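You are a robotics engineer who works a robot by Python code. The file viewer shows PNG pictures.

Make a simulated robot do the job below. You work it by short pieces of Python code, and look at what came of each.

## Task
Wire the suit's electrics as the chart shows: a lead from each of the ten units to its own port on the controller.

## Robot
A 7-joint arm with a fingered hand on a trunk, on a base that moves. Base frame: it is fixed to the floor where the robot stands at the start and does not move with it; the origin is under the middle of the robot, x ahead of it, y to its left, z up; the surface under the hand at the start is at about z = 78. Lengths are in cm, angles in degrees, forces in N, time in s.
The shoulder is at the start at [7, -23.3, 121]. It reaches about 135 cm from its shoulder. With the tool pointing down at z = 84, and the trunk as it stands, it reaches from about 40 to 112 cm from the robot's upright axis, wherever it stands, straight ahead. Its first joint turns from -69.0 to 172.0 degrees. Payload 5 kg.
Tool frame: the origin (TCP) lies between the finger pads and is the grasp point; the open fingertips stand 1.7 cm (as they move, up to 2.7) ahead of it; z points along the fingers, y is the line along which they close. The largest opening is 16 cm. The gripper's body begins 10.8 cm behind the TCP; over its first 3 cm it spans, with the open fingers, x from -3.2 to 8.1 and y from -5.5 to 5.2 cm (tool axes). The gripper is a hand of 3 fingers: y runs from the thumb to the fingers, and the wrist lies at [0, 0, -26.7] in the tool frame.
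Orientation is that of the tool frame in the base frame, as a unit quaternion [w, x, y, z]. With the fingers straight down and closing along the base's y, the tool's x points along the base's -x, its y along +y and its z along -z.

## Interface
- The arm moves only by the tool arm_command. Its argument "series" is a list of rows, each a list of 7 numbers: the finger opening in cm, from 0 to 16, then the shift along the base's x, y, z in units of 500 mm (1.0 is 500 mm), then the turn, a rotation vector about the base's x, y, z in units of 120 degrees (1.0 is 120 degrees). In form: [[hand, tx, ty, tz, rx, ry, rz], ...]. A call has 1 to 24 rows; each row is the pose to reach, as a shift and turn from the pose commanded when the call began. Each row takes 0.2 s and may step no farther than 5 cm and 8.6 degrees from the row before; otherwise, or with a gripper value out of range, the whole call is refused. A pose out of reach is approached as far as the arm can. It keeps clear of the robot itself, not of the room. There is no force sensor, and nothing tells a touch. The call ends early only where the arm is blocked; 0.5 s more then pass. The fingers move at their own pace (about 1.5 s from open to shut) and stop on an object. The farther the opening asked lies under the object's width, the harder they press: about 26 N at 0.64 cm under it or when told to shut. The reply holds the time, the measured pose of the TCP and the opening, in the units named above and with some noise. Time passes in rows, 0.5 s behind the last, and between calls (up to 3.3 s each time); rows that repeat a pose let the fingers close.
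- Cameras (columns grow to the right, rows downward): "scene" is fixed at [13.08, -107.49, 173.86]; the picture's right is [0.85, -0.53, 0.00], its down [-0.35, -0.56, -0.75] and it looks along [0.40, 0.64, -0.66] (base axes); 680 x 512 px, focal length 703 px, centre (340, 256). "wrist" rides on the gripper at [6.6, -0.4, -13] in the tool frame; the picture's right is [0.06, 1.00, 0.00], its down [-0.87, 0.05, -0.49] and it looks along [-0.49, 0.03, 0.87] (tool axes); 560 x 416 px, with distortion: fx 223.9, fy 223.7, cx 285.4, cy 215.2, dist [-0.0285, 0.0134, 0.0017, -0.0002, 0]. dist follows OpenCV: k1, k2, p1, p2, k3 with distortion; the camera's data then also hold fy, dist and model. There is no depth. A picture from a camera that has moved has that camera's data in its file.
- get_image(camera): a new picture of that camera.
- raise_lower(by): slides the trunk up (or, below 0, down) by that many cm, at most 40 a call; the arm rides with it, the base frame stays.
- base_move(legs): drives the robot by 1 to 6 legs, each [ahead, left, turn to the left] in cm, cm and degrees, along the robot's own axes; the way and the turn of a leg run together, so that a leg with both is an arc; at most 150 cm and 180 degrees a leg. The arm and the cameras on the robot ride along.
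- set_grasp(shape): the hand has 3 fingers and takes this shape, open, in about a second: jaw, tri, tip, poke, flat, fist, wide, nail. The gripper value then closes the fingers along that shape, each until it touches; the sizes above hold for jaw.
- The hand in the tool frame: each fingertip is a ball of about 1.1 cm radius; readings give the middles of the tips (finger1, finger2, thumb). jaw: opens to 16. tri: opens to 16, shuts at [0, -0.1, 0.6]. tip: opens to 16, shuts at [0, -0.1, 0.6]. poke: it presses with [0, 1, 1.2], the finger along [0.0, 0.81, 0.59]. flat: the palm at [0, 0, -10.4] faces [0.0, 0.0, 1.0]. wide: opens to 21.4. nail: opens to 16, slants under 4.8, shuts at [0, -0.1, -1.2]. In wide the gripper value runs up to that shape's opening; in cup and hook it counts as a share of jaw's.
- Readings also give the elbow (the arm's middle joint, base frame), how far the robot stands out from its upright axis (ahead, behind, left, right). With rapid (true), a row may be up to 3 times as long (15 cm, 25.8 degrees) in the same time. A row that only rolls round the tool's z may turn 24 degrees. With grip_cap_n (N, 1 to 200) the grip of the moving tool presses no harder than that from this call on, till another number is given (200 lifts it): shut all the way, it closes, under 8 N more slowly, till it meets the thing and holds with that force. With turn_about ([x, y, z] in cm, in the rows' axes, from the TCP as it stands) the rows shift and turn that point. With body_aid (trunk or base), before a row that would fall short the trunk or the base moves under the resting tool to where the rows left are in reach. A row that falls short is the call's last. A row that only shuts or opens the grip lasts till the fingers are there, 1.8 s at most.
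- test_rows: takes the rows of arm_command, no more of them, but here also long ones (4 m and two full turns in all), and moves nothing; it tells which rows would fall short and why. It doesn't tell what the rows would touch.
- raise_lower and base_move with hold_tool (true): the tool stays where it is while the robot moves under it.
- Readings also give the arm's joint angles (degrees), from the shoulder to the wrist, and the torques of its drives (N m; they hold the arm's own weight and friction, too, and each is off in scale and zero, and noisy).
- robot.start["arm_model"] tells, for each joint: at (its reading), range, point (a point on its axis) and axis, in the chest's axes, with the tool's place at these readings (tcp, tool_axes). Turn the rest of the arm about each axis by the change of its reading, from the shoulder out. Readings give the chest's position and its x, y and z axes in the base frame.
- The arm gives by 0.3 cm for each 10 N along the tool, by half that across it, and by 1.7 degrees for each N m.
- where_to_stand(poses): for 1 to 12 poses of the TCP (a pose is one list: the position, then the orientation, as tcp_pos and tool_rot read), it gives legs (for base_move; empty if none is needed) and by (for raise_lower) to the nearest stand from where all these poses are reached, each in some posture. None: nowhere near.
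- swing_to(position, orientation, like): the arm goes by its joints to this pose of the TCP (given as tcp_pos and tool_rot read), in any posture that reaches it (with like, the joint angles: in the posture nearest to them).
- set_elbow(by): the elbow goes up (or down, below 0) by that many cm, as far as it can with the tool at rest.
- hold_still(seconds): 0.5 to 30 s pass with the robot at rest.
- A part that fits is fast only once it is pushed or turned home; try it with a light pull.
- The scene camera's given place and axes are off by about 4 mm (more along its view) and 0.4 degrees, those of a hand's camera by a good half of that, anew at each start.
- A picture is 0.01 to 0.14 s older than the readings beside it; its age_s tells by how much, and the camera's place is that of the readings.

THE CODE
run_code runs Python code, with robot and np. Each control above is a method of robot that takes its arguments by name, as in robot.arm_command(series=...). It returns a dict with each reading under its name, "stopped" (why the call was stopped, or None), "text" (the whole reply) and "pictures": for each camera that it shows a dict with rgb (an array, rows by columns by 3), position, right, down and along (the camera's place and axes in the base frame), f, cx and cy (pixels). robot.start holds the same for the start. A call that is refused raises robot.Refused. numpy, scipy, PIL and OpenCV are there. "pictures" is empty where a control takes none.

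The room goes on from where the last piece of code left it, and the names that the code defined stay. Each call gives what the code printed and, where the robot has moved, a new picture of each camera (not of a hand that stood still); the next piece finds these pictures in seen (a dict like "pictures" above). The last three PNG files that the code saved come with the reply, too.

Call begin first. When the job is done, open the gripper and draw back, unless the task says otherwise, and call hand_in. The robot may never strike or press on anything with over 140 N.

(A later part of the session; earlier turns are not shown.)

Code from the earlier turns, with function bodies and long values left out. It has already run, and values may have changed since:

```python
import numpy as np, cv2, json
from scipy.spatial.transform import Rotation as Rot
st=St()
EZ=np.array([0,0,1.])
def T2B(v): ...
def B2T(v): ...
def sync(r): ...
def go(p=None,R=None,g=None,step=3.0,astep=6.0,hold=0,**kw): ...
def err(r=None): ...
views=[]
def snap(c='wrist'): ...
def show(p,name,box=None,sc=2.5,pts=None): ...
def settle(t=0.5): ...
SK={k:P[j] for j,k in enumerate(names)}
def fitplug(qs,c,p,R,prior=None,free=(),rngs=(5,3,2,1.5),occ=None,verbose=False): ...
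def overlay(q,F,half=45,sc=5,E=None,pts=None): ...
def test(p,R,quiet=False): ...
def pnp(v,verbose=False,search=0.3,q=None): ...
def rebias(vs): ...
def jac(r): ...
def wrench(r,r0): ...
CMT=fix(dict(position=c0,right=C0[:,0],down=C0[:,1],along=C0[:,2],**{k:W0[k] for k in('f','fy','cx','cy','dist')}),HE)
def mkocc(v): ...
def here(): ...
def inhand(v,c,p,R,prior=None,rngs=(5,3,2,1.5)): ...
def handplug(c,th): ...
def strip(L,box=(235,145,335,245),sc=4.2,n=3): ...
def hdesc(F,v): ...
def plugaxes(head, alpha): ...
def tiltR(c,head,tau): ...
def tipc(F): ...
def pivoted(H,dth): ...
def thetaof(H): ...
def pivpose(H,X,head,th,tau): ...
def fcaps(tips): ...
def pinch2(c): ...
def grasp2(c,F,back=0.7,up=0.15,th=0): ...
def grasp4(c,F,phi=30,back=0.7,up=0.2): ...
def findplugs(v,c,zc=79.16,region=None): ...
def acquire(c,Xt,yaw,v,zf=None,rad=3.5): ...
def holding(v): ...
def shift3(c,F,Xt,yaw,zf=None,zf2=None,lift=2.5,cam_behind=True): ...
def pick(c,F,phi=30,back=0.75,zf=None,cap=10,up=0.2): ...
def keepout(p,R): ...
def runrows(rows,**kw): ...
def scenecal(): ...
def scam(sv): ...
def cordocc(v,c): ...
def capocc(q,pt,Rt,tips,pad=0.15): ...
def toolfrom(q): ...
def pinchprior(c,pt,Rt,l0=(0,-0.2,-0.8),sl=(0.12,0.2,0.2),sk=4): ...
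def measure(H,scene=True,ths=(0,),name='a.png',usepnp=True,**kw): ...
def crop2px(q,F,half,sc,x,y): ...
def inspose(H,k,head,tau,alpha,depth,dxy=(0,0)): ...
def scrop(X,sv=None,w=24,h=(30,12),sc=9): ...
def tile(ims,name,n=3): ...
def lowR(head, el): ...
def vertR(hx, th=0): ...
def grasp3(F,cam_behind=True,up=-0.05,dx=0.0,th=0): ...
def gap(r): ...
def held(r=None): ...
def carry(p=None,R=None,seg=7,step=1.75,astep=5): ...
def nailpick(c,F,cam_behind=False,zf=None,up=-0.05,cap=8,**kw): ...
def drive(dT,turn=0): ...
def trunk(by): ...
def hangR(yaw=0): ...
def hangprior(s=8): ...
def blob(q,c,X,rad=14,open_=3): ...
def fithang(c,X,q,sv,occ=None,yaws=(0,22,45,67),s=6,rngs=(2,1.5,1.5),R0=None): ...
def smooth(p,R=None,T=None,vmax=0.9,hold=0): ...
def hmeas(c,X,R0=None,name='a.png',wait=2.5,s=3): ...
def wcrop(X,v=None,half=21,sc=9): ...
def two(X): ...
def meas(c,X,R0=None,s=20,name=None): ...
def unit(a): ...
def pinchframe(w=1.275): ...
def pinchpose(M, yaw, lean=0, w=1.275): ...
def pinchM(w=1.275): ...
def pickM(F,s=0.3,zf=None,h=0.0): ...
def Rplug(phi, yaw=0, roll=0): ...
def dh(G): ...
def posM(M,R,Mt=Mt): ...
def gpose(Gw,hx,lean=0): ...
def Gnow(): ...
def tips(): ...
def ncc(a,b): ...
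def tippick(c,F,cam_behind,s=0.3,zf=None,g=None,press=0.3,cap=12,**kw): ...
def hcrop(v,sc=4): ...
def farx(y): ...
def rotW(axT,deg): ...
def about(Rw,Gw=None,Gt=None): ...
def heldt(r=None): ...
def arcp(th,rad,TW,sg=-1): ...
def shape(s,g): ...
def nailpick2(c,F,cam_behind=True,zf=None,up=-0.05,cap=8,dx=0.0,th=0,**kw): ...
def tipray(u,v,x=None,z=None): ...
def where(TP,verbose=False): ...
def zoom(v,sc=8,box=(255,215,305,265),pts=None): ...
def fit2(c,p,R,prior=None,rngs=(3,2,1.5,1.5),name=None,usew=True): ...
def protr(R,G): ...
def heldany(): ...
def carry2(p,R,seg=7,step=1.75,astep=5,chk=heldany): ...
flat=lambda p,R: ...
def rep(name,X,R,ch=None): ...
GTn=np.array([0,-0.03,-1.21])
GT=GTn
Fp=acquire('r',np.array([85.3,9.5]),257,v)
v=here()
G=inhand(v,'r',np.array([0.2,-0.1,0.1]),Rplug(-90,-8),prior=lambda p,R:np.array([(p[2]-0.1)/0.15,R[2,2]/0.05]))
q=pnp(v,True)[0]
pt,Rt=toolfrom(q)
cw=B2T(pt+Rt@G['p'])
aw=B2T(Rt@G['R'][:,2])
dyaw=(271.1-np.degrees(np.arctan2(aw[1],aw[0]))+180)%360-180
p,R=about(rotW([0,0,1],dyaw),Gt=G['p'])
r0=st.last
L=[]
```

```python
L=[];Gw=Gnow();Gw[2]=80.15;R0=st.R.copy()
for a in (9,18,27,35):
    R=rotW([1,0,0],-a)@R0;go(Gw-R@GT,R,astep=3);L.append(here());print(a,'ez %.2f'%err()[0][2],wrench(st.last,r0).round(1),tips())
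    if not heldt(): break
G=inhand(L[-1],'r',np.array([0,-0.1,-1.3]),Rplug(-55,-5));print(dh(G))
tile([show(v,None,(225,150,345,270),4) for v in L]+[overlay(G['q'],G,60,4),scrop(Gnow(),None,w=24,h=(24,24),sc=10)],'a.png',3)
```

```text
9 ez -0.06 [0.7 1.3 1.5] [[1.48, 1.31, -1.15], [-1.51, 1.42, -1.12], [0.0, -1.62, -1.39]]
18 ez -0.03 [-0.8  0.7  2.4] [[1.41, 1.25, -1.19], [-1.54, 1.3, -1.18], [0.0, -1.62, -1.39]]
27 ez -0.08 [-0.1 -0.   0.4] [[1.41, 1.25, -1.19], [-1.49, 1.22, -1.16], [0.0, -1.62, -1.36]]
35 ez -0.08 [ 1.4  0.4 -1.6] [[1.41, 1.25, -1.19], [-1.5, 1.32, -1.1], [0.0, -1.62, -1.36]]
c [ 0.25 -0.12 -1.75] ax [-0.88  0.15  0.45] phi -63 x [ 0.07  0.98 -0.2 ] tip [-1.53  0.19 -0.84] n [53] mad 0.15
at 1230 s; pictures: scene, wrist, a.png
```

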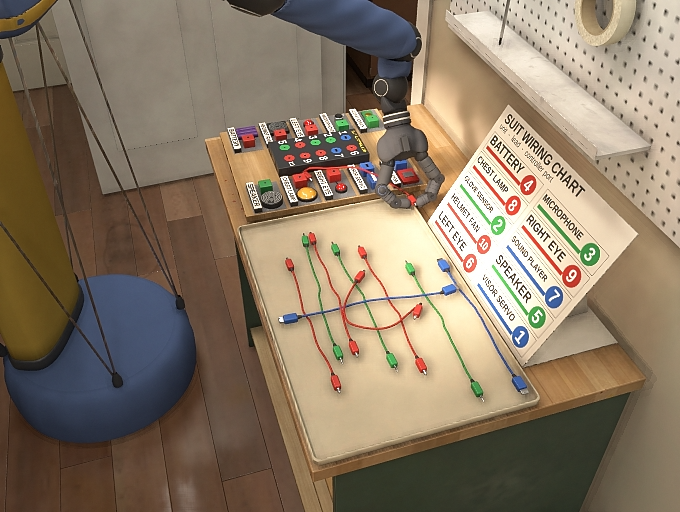

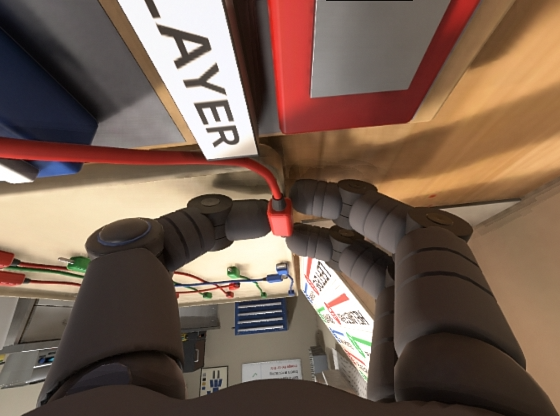

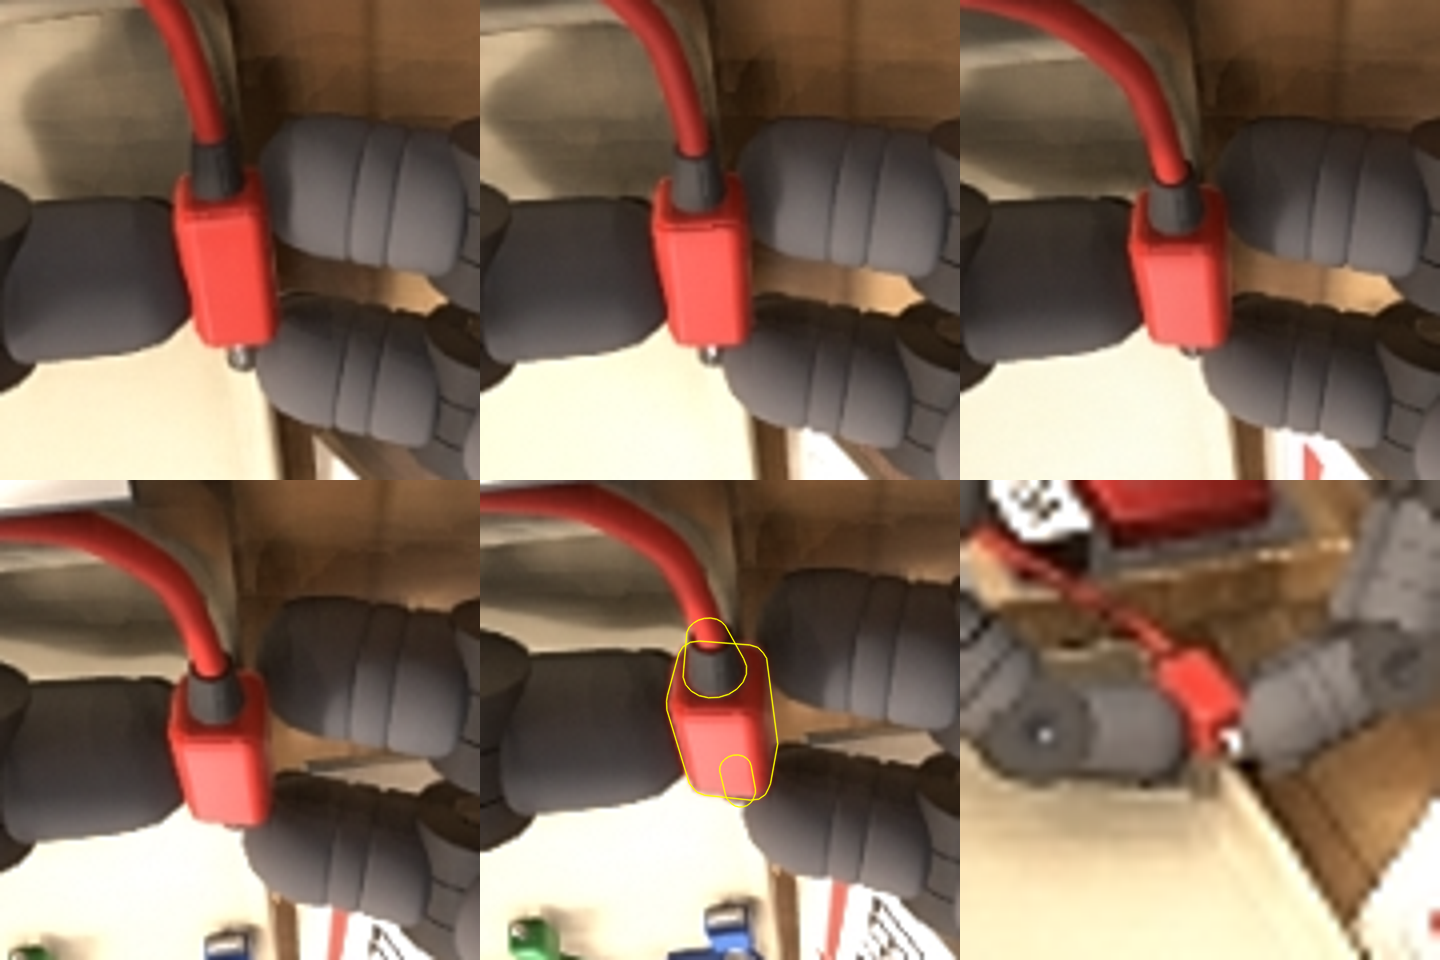

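```python
L=[];S=[]
def both(): 
    L.append(here());S.append(scrop(Gnow(),None,w=18,h=(18,18),sc=10));print(tips())
go(g=1.35,hold=1);both()
go(st.p+T2B([0,0.85,0.2]),step=0.4);both()
go(g=0,hold=3,grip_cap_n=5);both()
tile([show(v,None,(225,150,345,270),3) for v in L]+S,'a.png',3)
```

```text
[[1.47, 1.72, -1.08], [-1.53, 1.68, -1.14], [-0.01, -1.74, -1.41]]
[[1.47, 1.72, -1.08], [-1.53, 1.68, -1.14], [-0.01, -1.74, -1.41]]
[[1.52, 1.36, -1.16], [-1.49, 1.55, -1.28], [0.02, -1.71, -1.4]]
at 1235 s; pictures: scene, wrist, a.png
```

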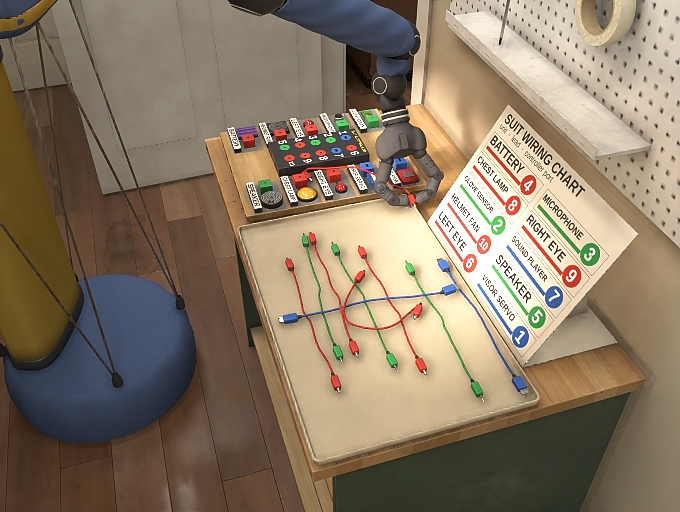

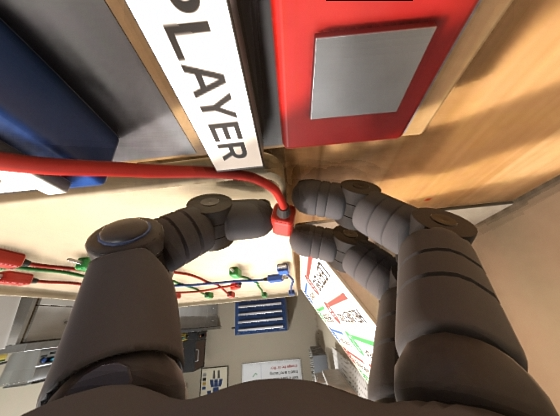

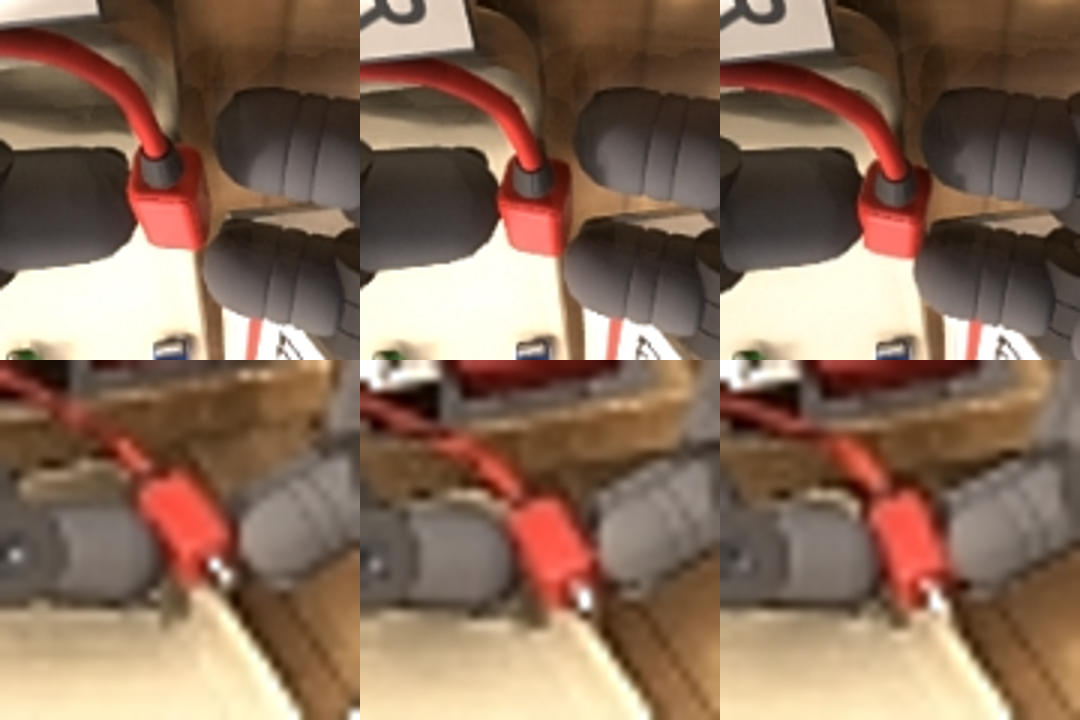

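```python
go(st.p+[0,0,3],step=0.6);print(tips())
go(*gpose(T2B([87,14,84.5]),90),step=1.2,astep=4);print(tips())
F,G,im=fit2('r',np.array([-0.25,-0.05,-1.0]),Rplug(-52,-3),name='a.png')
```

```text
[[1.52, 1.36, -1.16], [-1.49, 1.55, -1.28], [0.02, -1.71, -1.4]]
[[1.52, 1.36, -1.16], [-1.49, 1.55, -1.28], [0.02, -1.71, -1.4]]
tip [87.12 12.25 83.33] axis [ 0.041 -0.768 -0.64 ] | hand c [-0.17  0.06 -1.37] ax [-0.77  0.01  0.64] phi -50 x [-0.1   0.98 -0.15] tip [-1.72  0.09 -0.07] n [76, 62] mad 0.17
at 1239 s; pictures: scene, wrist, a.png
```

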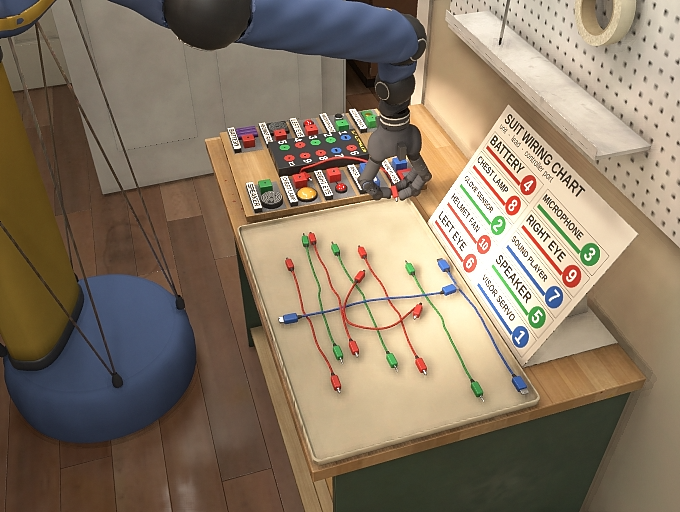

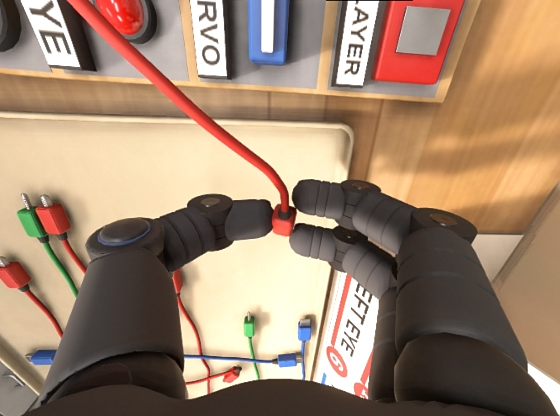

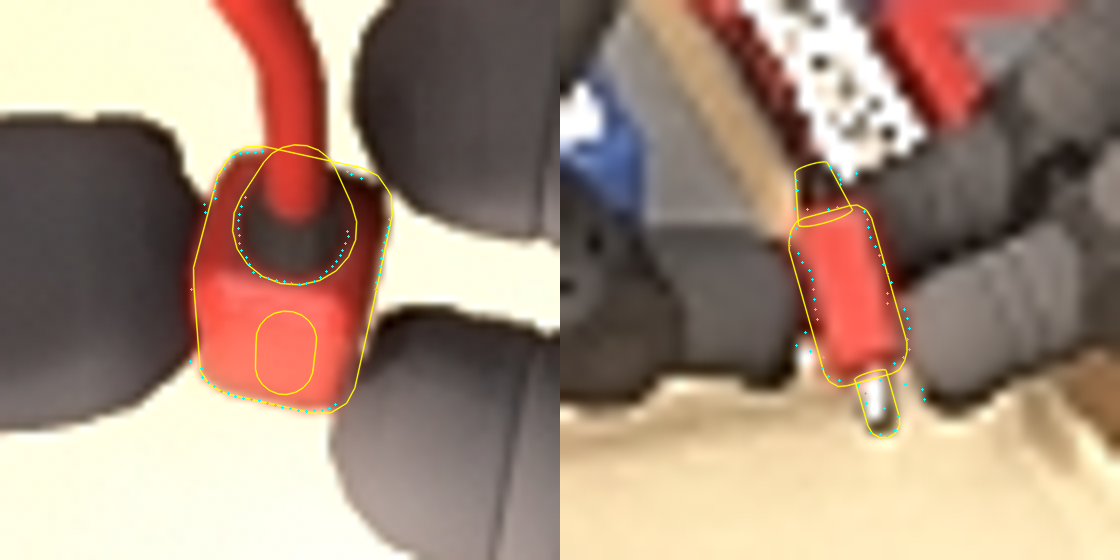

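```python
carry2(*gpose(T2B([80,22,88]),120),chk=heldt);carry2(*gpose(T2B([63,38.5,87]),193),chk=heldt)
PV=np.array([0,0.06,-1.3]);tp=tipc(G);th0=np.degrees(np.arctan2(tp[2]-PV[2],-(tp[0]-PV[0])));rad0=np.hypot(tp[2]-PV[2],tp[0]-PV[0]);print(th0,rad0)
TW=T2B([65.72-0.25,38.8,82.15])
go(arcp(th0,rad0,TW)+T2B([-0.7,0,0]),step=0.8,grip_cap_n=3);L=[here()];r0=st.last
q=pnp(L[0],True)[0];pt,Rt=toolfrom(q);off=(pt-st.p);print('off',B2T(off),B2T(pt+Rt@tp));TW=TW-off
for th in (th0,45,55,67,80,92):
    go(arcp(th,rad0-0.03,TW),step=0.15);L.append(here());print(round(th),tips(),wrench(st.last,r0).round(1))
    if not heldt(): break
tile([show(v,None,(225,150,345,270),3) for v in L],'a.png',4)
```

```text
35.52459834978084 2.114981931748485
pnp 4 rot [-0.117  0.026 -0.04 ] shift [-0.068  0.02   0.   ] res 0.03141538547523837
off [-0.088 -0.086 -0.035] [64.674 38.745 82.126]
36 [[1.49, 1.21, -1.3], [-1.55, 1.42, -1.09], [-0.01, -1.48, -1.43]] [-2.9 -0.3 -1.5]
45 [[1.49, 1.21, -1.3], [-1.55, 1.42, -1.09], [-0.01, -1.48, -1.43]] [-6.2  0.1 -2.9]
55 [[1.52, 1.15, -1.12], [-1.62, 1.54, -0.97], [-0.01, -1.48, -1.43]] [-14.1  -1.9  -3.4]
STOP None err 1.0244843632054295
time: 1253.0
tcp_pos: [71.8, 19.85, 82.45]
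tool_rot: [-0.005, 0.021, 1.0, 0.023]
grip_width: 0.45
shape: nail
fingertips: [[1.52, 1.15, -1.12], [-1.62, 1.54, -0.97], [0.03, -1.46, -1.33]]
joint angles: [78.3, 19.8, -118.4, 107.1, -60.1, -17.9, 52.0]
joint torques: [56.39, -0.36, 27.51, -3.72, 5.51, -4.18, 0.34]
elbow: [52.82, -13.8, 138.61]
joints allow a turn about the tool's z of: [120.0, -230.0]
trunk travel left (down, up): [-90.0, 4.0]
robot x, y, heading: [26.61, 52.27, -35.1]
stands out: [68.0, 28.0, 28.0, 48.5]
chest position: [26.83, 51.86, 150.98]
chest axes: [[0.8185, -0.5744, -0.0034], [0.5744, 0.8185, 0.0035], [0.0007, -0.0048, 1.0]]
Traceback (most recent call last):
  File "code141", line 8, in <module>
    go(arcp(th,rad0-0.03,TW),step=0.15);L.append(here());print(round(th),tips(),wrench(st.last,r0).round(1))
    ~~^^^^^^^^^^^^^^^^^^^^^^^^^^^^^^^^^
  File "code3", line 46, in go
    return runrows(rows,**kw)
  File "code55", line 17, in runrows
    return _runrows(rows,**kw)
  File "code3", line 41, in runrows
    print('STOP',r['stopped'],'err',e); print(r['text']); sync(r); raise RuntimeError('stopped')
                                                                   ^^^^^^^^^^^^^^^^^^^^^^^^^^^^^
RuntimeError: stopped
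at 1253 s; pictures: scene, wrist
```

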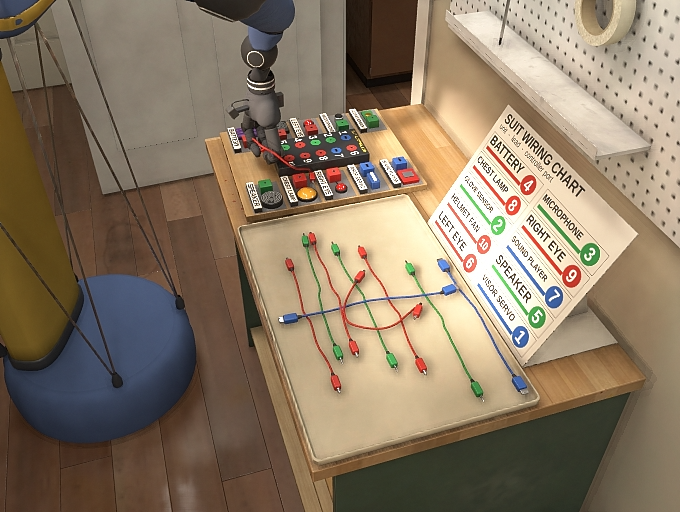

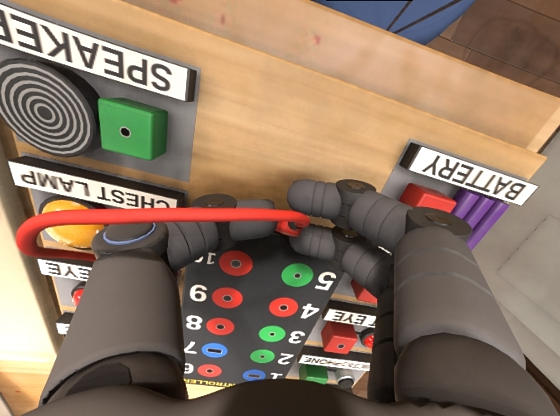

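```python
def raw(dB,n=3,**kw):
    rows=[[st.g]+list(np.array(dB)*(i+1)/n/50)+[0,0,0] for i in range(n)]
    r=robot.arm_command(series=[[float(x) for x in row] for row in rows],**kw);sync(r);return r
raw(T2B([-2.0,0,0.8]));va=here();vb=here();rebias([va,vb]);print(tips())
tile([show(v,None,(225,150,345,270),3) for v in L+[vb]]+[scrop(Gnow(),None,w=18,h=(18,18),sc=10)],'a.png',3)
```

```text
bias [-0.032  0.024 -0.087] [-0.166 -0.061  0.002]
[[1.49, 1.07, -1.25], [-1.55, 1.42, -1.07], [-0.05, -1.42, -1.39]]
at 1255 s; pictures: scene, wrist, a.png
```

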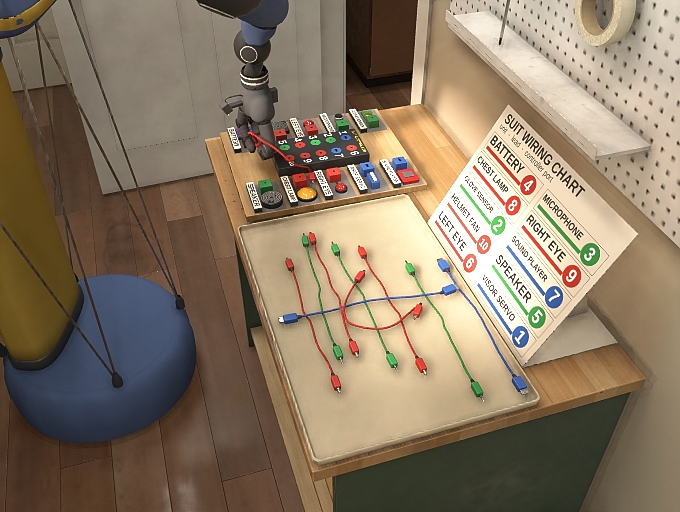

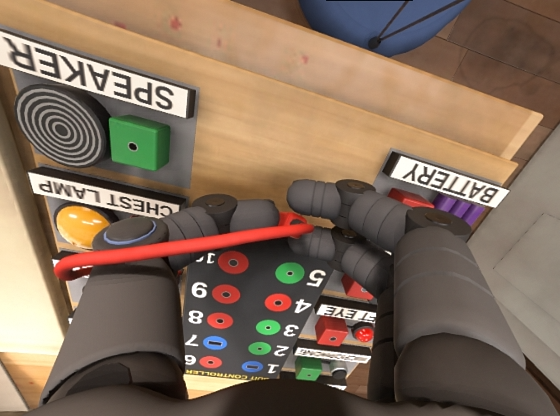

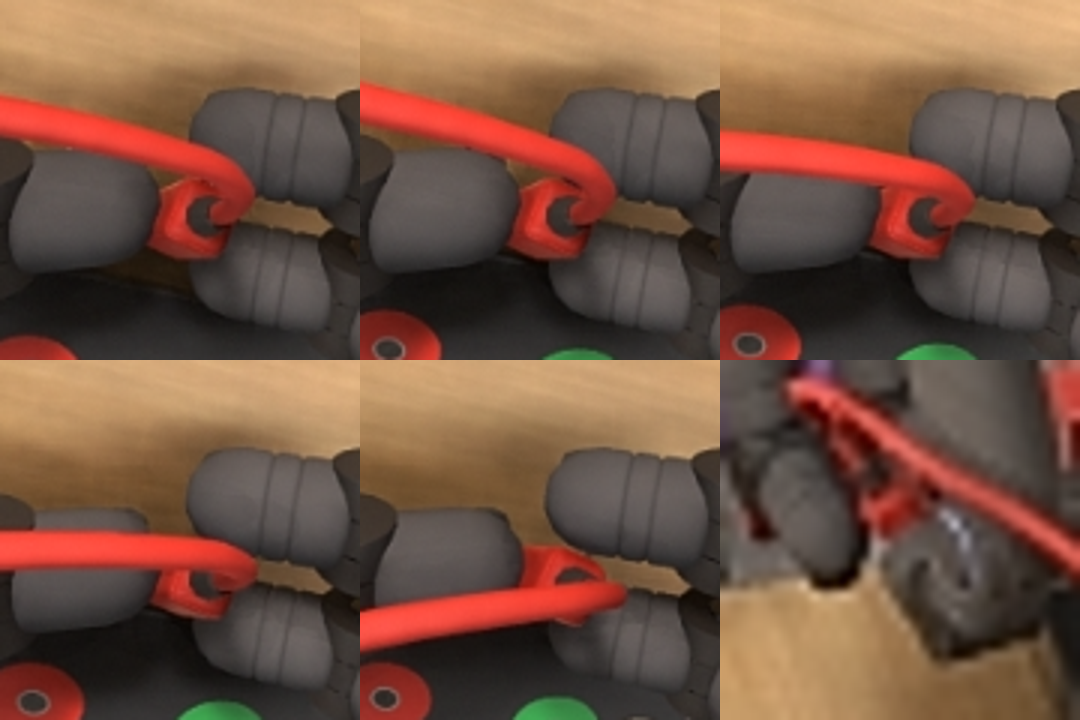

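```python
go(st.p+[0,0,3],step=0.8);carry2(*gpose(T2B([62,38,88]),255),chk=heldt);print(tips())
v=here();sv=snap('scene')
tile([show(v,None,(245,180,325,260),7),scrop(Gnow(),sv,w=20,h=(20,20),sc=14)],'a.png',2)
```

```text
[[1.49, 1.07, -1.25], [-1.55, 1.42, -1.07], [-0.05, -1.42, -1.39]]
at 1261 s; pictures: scene, wrist, a.png
```

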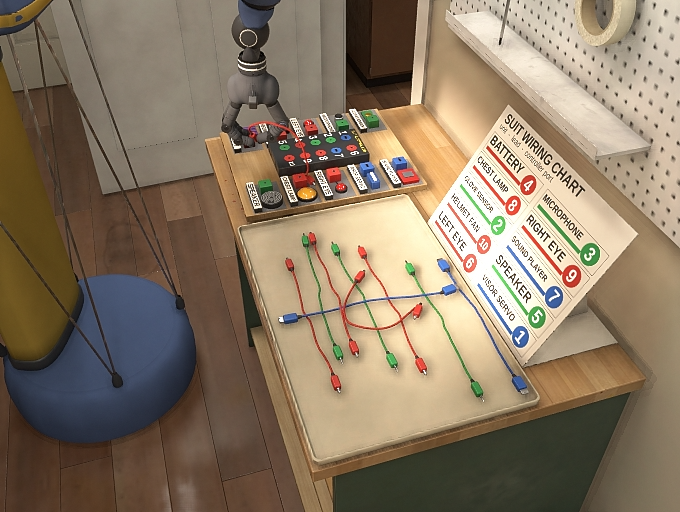

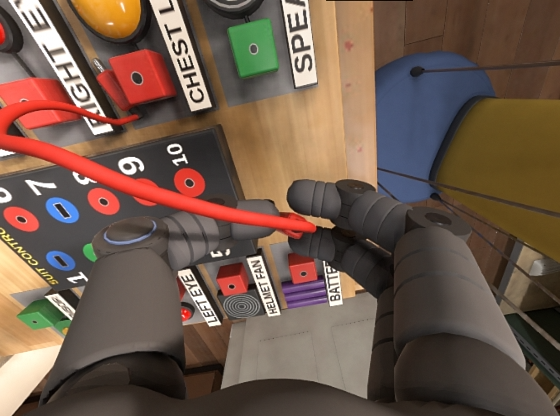

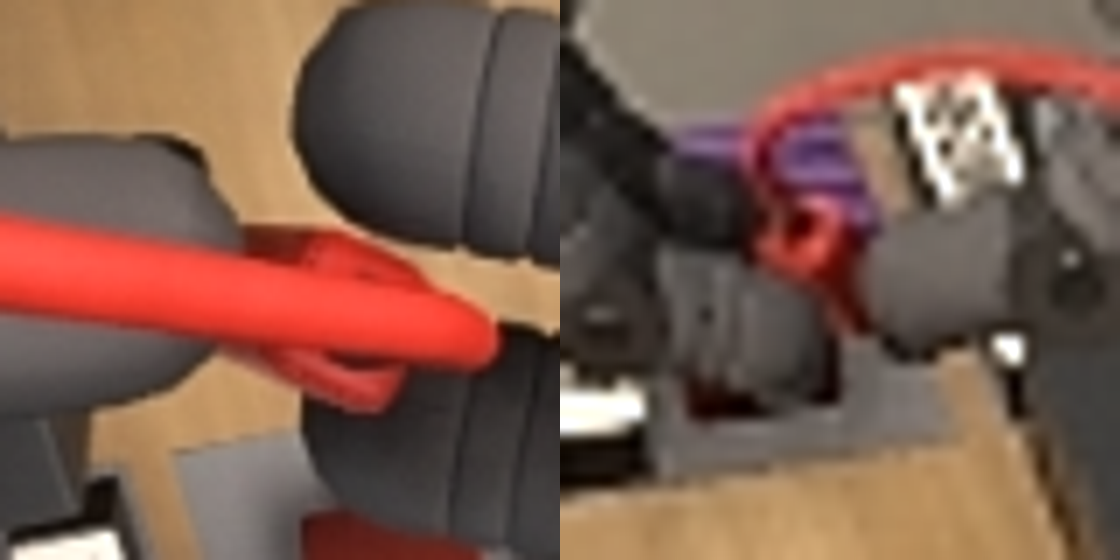

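```python
def Rax(a,roll):
    a=unit(np.array(a,float));x=np.array([0,1.,0]);x=unit(x-a*(x@a));return np.c_[x,np.cross(a,x),a]@Rot.from_euler('z',roll,degrees=True).as_matrix()
carry2(*gpose(T2B([62,38,87]),215),chk=heldt)
v=here();sv=snap('scene');A1=[show(v,None,(245,180,325,260),7),scrop(Gnow(),sv,w=20,h=(20,20),sc=14)]
carry2(*gpose(T2B([66,36,89]),110),chk=heldt);print(tips())
v=here();sv=snap('scene')
tile(A1+[show(v,None,(245,180,325,260),7),scrop(Gnow(),sv,w=20,h=(20,20),sc=14)],'a.png',2)
```

```text
[[1.49, 1.07, -1.25], [-1.55, 1.42, -1.07], [-0.05, -1.42, -1.39]]
at 1270 s; pictures: scene, wrist, a.png
```

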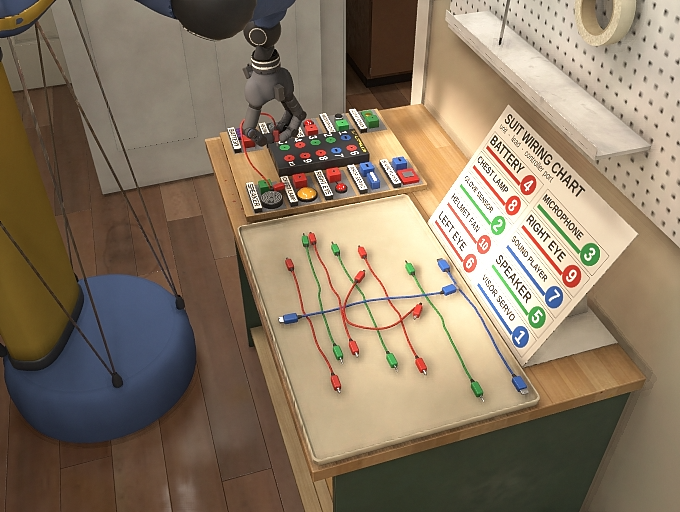

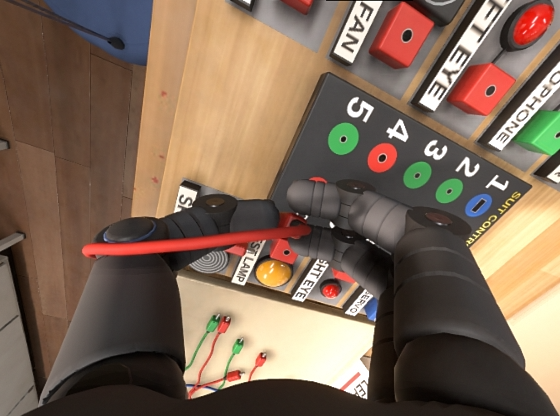

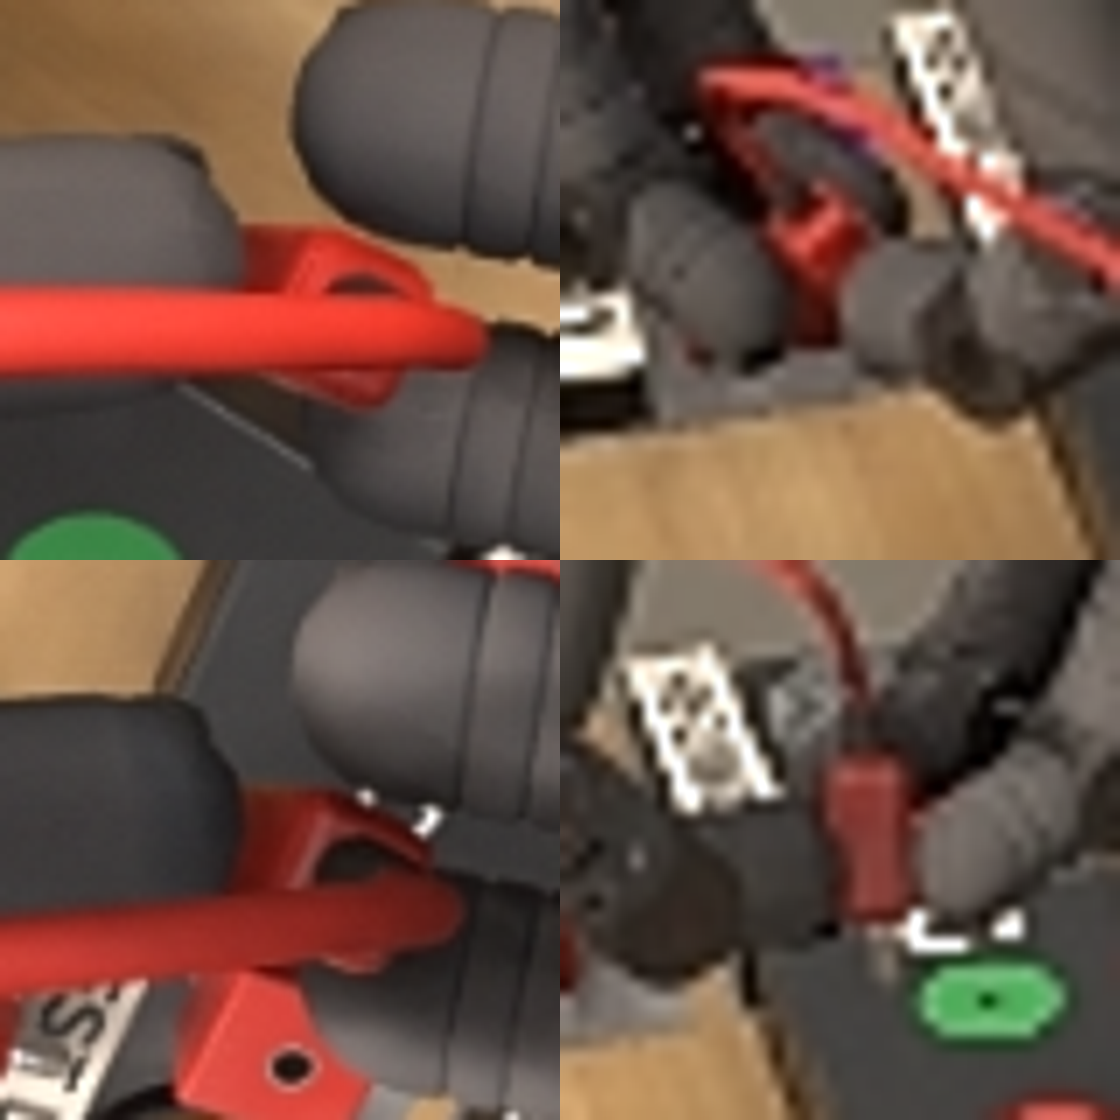

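```python
def intool(q,pt,Rt):
    o=dict(q);o['position']=Rt.T@(np.array(q['position'])-pt)
    for k in('right','down','along'): o[k]=Rt.T@np.array(q[k])
    o.pop('f32',None);return o
def handview():
    v=here();q=pnp(v)[0];pt,Rt=toolfrom(q);sv=scam(snap('scene'));w=dict(CMT);w['rgb']=v['rgb'];w.pop('f32',None)
    return dict(v=v,q=q,pt=pt,Rt=Rt,s=intool(sv,pt,Rt),w=w)
HV=[handview()]
for hx in (85,135): carry2(*gpose(T2B([66,36,89]),hx),chk=heldt);HV.append(handview())
print(tips())
best=None
for a,c in (((-0.35,-0.2,0.9),(-0.1,0.1,-1.5)),((-0.2,-0.25,0.95),(0,0.1,-1.7)),((-0.45,-0.2,0.85),(-0.2,0.1,-1.3))):
    G=fitplug([h['s'] for h in HV]+[HV[0]['w']],'r',np.array(c),Rax(a,25),rngs=(4,3,2,1.5,1.5),occ=[None]*3+[mkocc(HV[0]['v'])]);print(dh(G))
    if best is None or G['mad']<best['mad']: best=G
G=best
tile([overlay(h['s'],G,16,12,E) for h,E in zip(HV,G['Es'])]+[overlay(HV[0]['w'],G,32,6,G['Es'][3])],'a.png',2)
```

```text
[[1.49, 1.07, -1.25], [-1.55, 1.42, -1.07], [-0.05, -1.42, -1.39]]
c [-0.33  0.3  -1.54] ax [-0.43 -0.32  0.84] phi -27 x [-0.38  0.91  0.15] tip [-1.21 -0.35  0.17] n [61, 60, 49, 21] mad 0.16
c [-0.33  0.29 -1.54] ax [-0.43 -0.32  0.84] phi -27 x [-0.36  0.92  0.16] tip [-1.21 -0.36  0.17] n [51, 59, 50, 21] mad 0.17
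c [-0.34  0.3  -1.54] ax [-0.44 -0.31  0.84] phi -27 x [-0.4   0.91  0.13] tip [-1.22 -0.32  0.17] n [61, 60, 50, 22] mad 0.17
at 1276 s; pictures: scene, wrist, a.png
```

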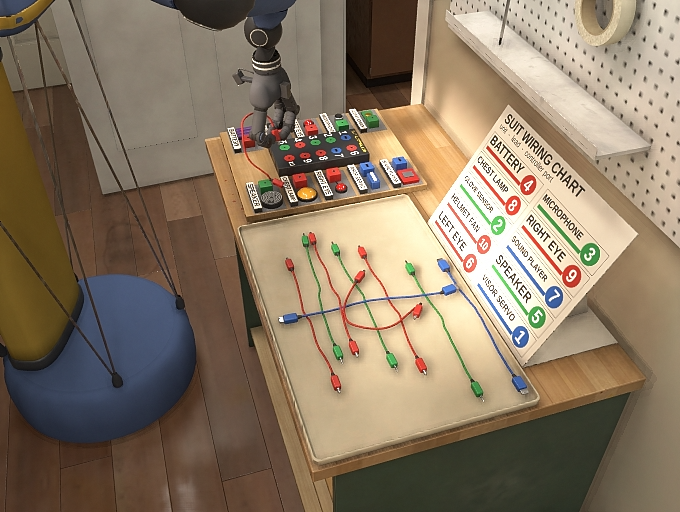

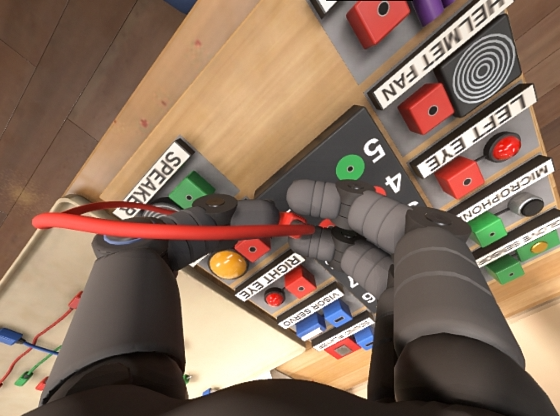

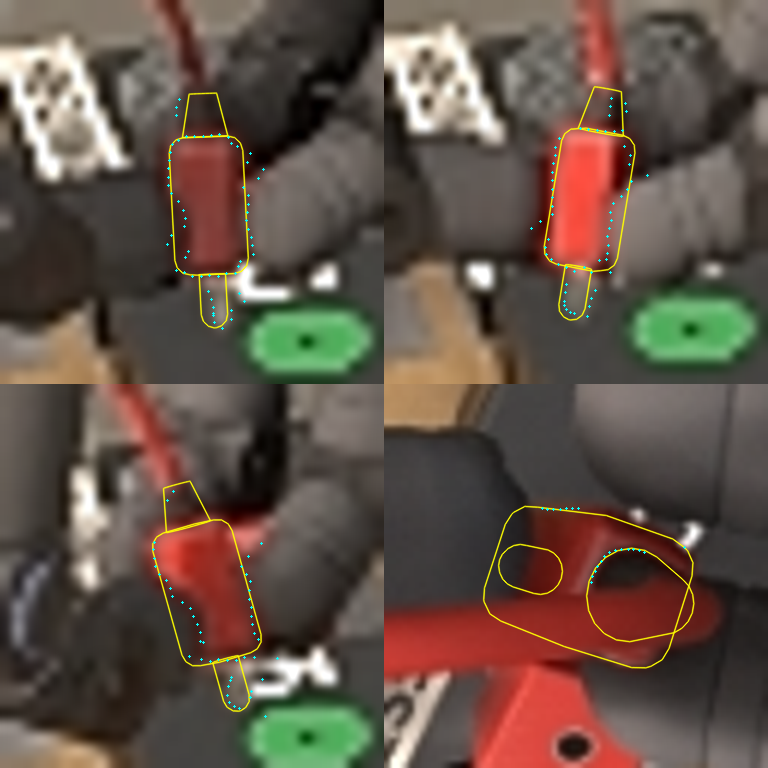

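```python
def upright(G,R=None):
    R=st.R if R is None else R;a=R@G['R'][:,2];ax=np.cross(a,-EZ);s=np.linalg.norm(ax)
    return Rot.from_rotvec(ax/s*np.arctan2(s,-a[2])).as_matrix()@R if s>1e-6 else R
def refit(G,HV,rngs=(3,2,1.5,1.5),prior=None):
    G=fitplug([h['s'] for h in HV]+[HV[-1]['w']],G['c'],G['p'],G['R'],rngs=rngs,occ=[None]*len(HV)+[mkocc(HV[-1]['v'])],prior=prior);print(dh(G));return G
def hvim(h,G): return np.hstack([overlay(h['s'],G,16,12),overlay(h['w'],G,32,6)])
S=SK['battery'];R=upright(G,gpose(S,105)[1]);print(test(S+[0,0,3]-R@tipc(G),R))
go(g=0,hold=1,grip_cap_n=7)
carry2(S+[0,0,4]-R@tipc(G),R,chk=heldt);go(S+[0,0,1.5]-R@tipc(G),R,step=1);h=handview();print(tips())
G2=refit(G,[h]);X=h['pt']+h['Rt']@tipc(G2);print(B2T(X-S),B2T(h['Rt']@G2['R'][:,2]))
tile([hvim(h,G),hvim(h,G2)],'a.png',1)
```

```text
True
[[1.49, 0.95, -1.32], [-1.55, 1.42, -1.07], [-0.05, -1.42, -1.39]]
c [-0.33  0.31 -1.68] ax [-0.45 -0.37  0.81] phi -29 x [-0.37  0.91  0.2 ] tip [-1.24 -0.44 -0.03] n [45, 12] mad 0.12
[-0.225 -0.129  1.613] [-0.053 -0.04  -0.998]
at 1281 s; pictures: scene, wrist, a.png
```

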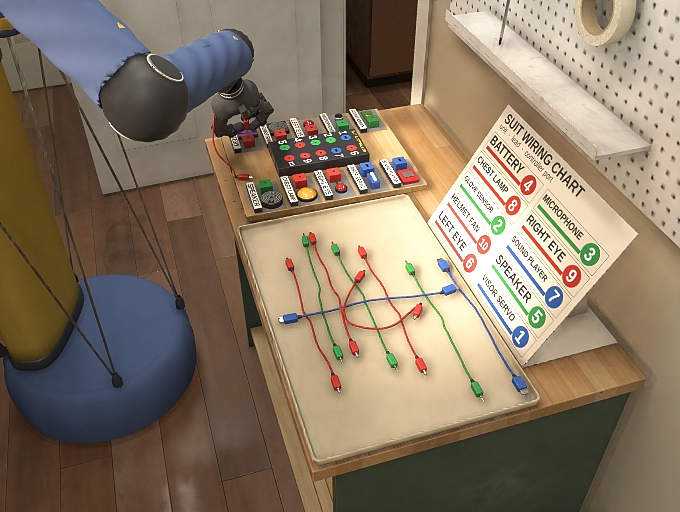

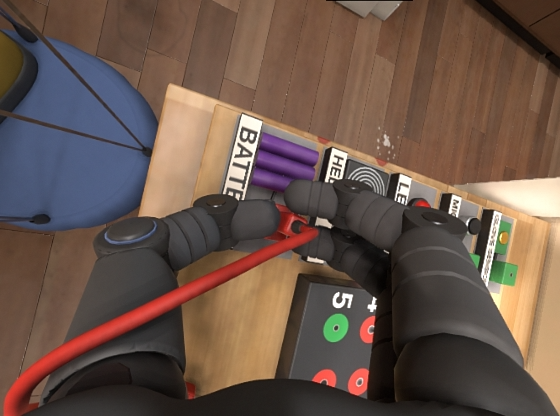

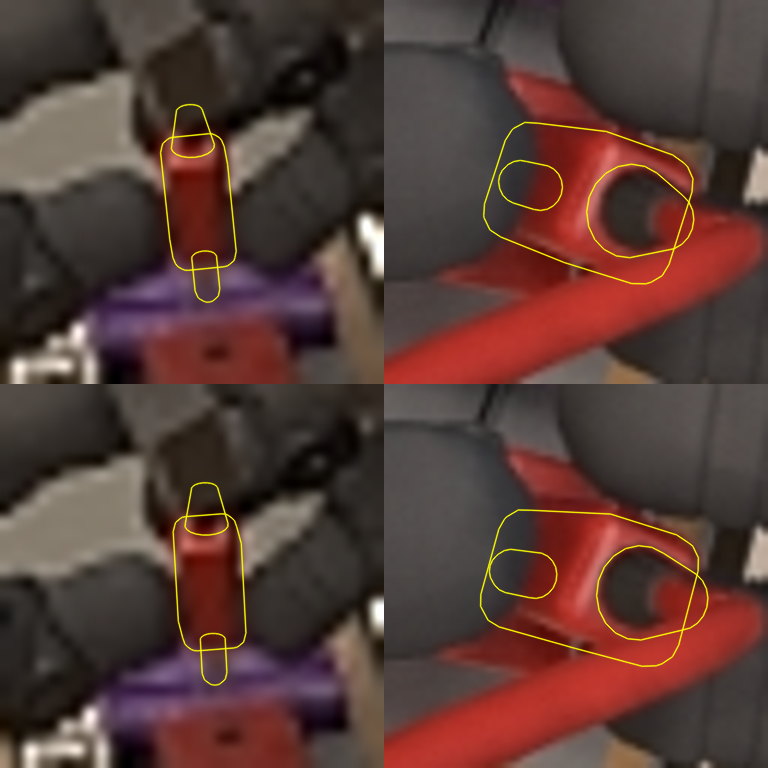

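```python
def pair(h,X): 
    return np.hstack([scrop(X,views[-1],w=12,h=(18,6),sc=14)])
def tipw(G,h): return h['pt']+h['Rt']@tipc(G)
go(st.p+S+[0,0,0.7]-tipw(G,h),step=0.4);h=handview();print(B2T(tipw(G,h)-S))
go(st.p+S+[0,0,0.5]-tipw(G,h),step=0.4);r0=st.last;ims=[]
for k in range(8):
    go(st.p+[0,0,-0.14]);h=handview();f=wrench(st.last,r0);print(B2T(tipw(G,h)-S),'F',f.round(1),tips());ims.append(scrop(S,views[-1],w=12,h=(18,6),sc=14))
    if f[2]>14 or not heldt(): break
tile(ims,'a.png',4)
```

```text
[-0.054  0.087  0.674]
[-0.021 -0.038  0.369] F [-1.  -0.8 -0.8] [[1.49, 0.95, -1.32], [-1.55, 1.42, -1.07], [-0.05, -1.42, -1.39]]
[ 0.069 -0.03   0.274] F [ 1.4  1.8 -3.9] [[1.49, 0.95, -1.32], [-1.55, 1.42, -1.07], [-0.05, -1.42, -1.39]]
[ 0.076 -0.035  0.093] F [-0.4  0.7 -1.1] [[1.49, 0.95, -1.32], [-1.44, 1.26, -1.06], [-0.05, -1.42, -1.39]]
[ 0.057 -0.056 -0.06 ] F [-1.6 -0.6  0.4] [[1.52, 0.87, -1.31], [-1.47, 1.4, -1.09], [0.05, -1.34, -1.4]]
[ 0.102 -0.092 -0.209] F [ 0.7  1.5 -2.4] [[1.53, 0.81, -1.22], [-1.47, 1.4, -1.09], [0.05, -1.34, -1.4]]
[ 0.035 -0.109 -0.302] F [-0.2 -0.4  1.6] [[1.53, 0.81, -1.22], [-1.47, 1.4, -1.09], [0.0, -1.19, -1.47]]
[ 0.058 -0.111 -0.348] F [0.4 0.7 2.5] [[1.53, 0.81, -1.22], [-1.49, 1.42, -1.2], [0.0, -1.19, -1.47]]
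[ 0.092 -0.085 -0.39 ] F [-0.7  1.8  4.5] [[1.53, 0.81, -1.22], [-1.49, 1.42, -1.2], [-0.02, -1.11, -1.37]]
at 1291 s; pictures: scene, wrist, a.png
```

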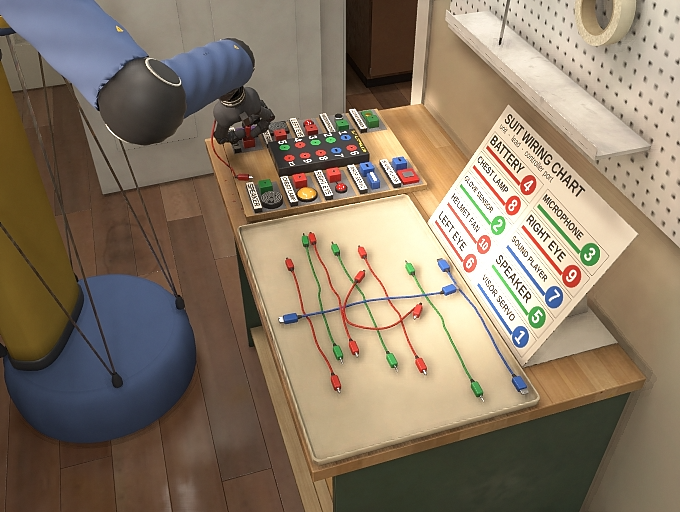

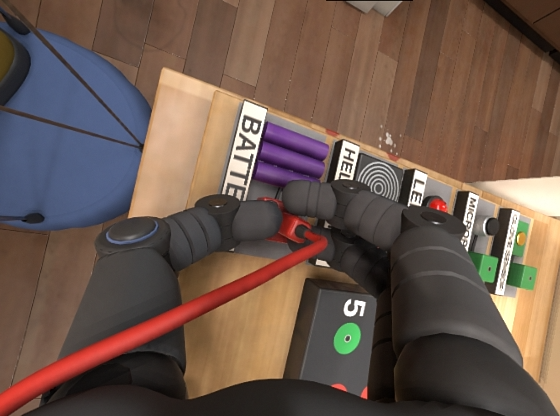

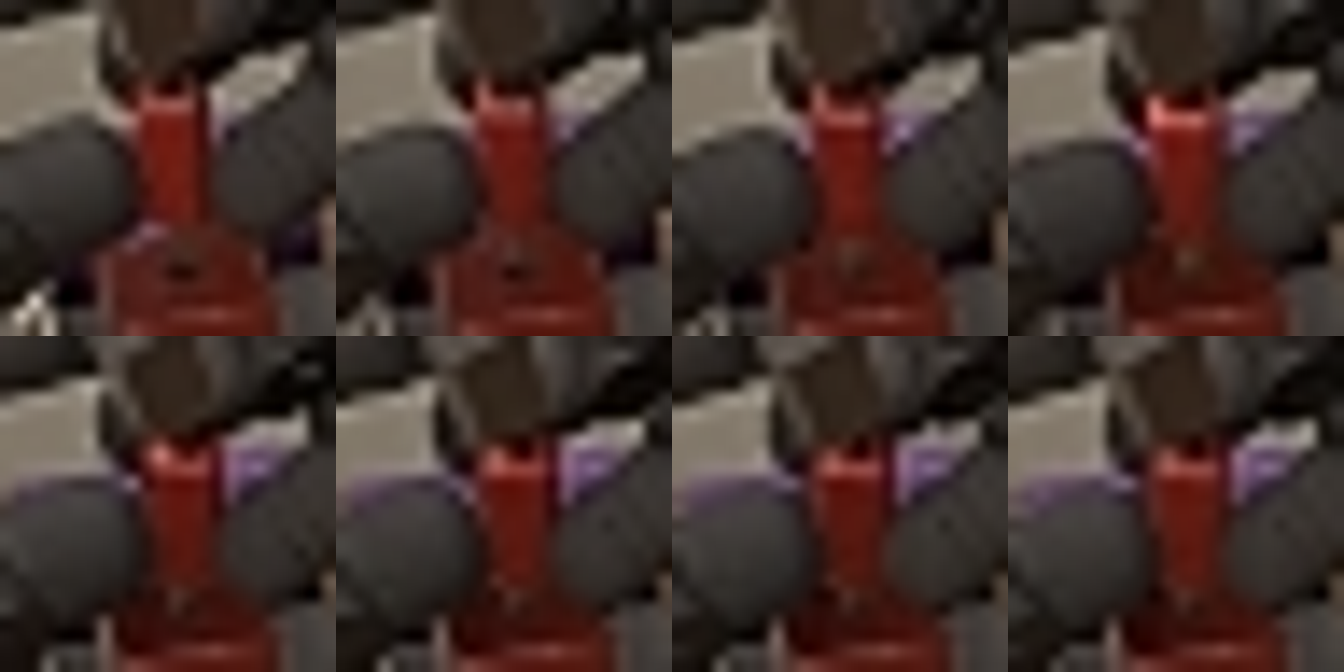

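```python
go(st.p+[0,0,0.5],step=0.25);h=handview();ims=[scrop(S,views[-1],w=12,h=(18,6),sc=14)];print(tips())
go(st.p+[0,0,1.0],step=0.3);h=handview();ims.append(scrop(S,views[-1],w=12,h=(18,6),sc=14));print(tips())
G2=refit(G,[h]);tile(ims,'a.png',2);tile([hvim(h,G2)],'b.png',1)
```

```text
[[1.53, 0.81, -1.22], [-1.54, 1.33, -1.12], [0.05, -1.25, -1.36]]
[[1.49, 0.95, -1.36], [-1.54, 1.33, -1.12], [0.05, -1.25, -1.36]]
c [-0.48  0.18 -1.65] ax [-0.65 -0.46  0.61] phi -47 x [-0.34  0.89  0.3 ] tip [-1.8  -0.75 -0.42] n [38, 15] mad 0.23
at 1294 s; pictures: scene, wrist, a.png, b.png
```

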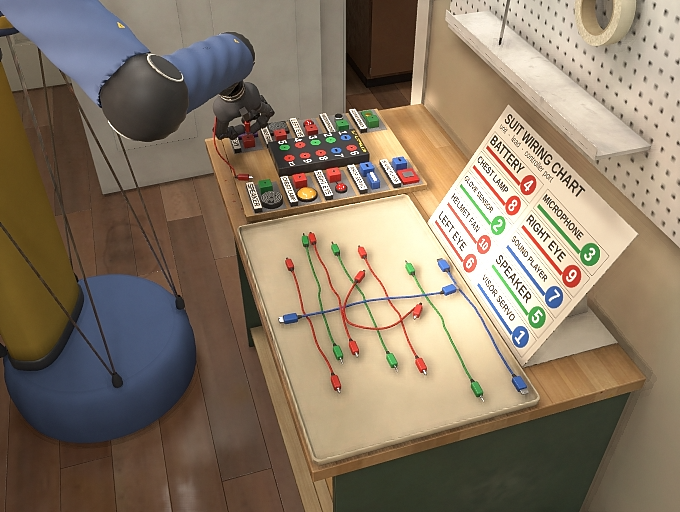

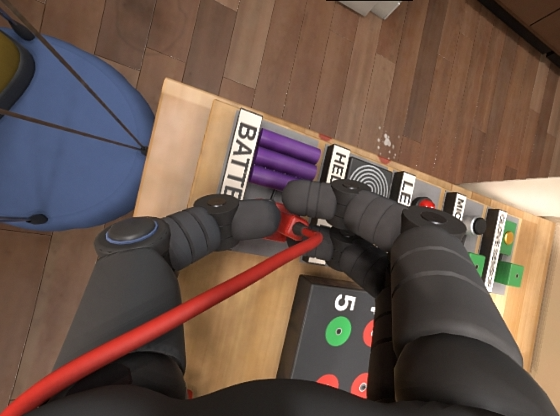

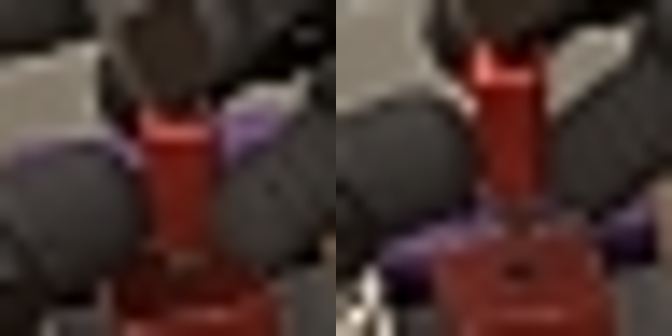

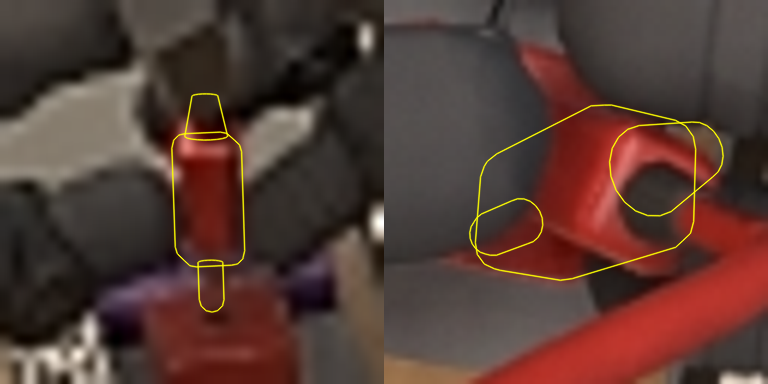

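```python
carry2(st.p+[0,0,4],st.R,chk=heldany);carry2(*gpose(T2B([68,32,91]),130),chk=heldany);carry2(*gpose(T2B([80,15,90]),170),chk=heldany)
carry2(*gpose(T2B([84,8,85]),200),chk=heldany)
v=here();show(v,'w.png',None,2);print(tips())
```

```text
[[1.49, 0.95, -1.36], [-1.54, 1.33, -1.12], [0.05, -1.25, -1.36]]
at 1304 s; pictures: scene, wrist, w.png
```

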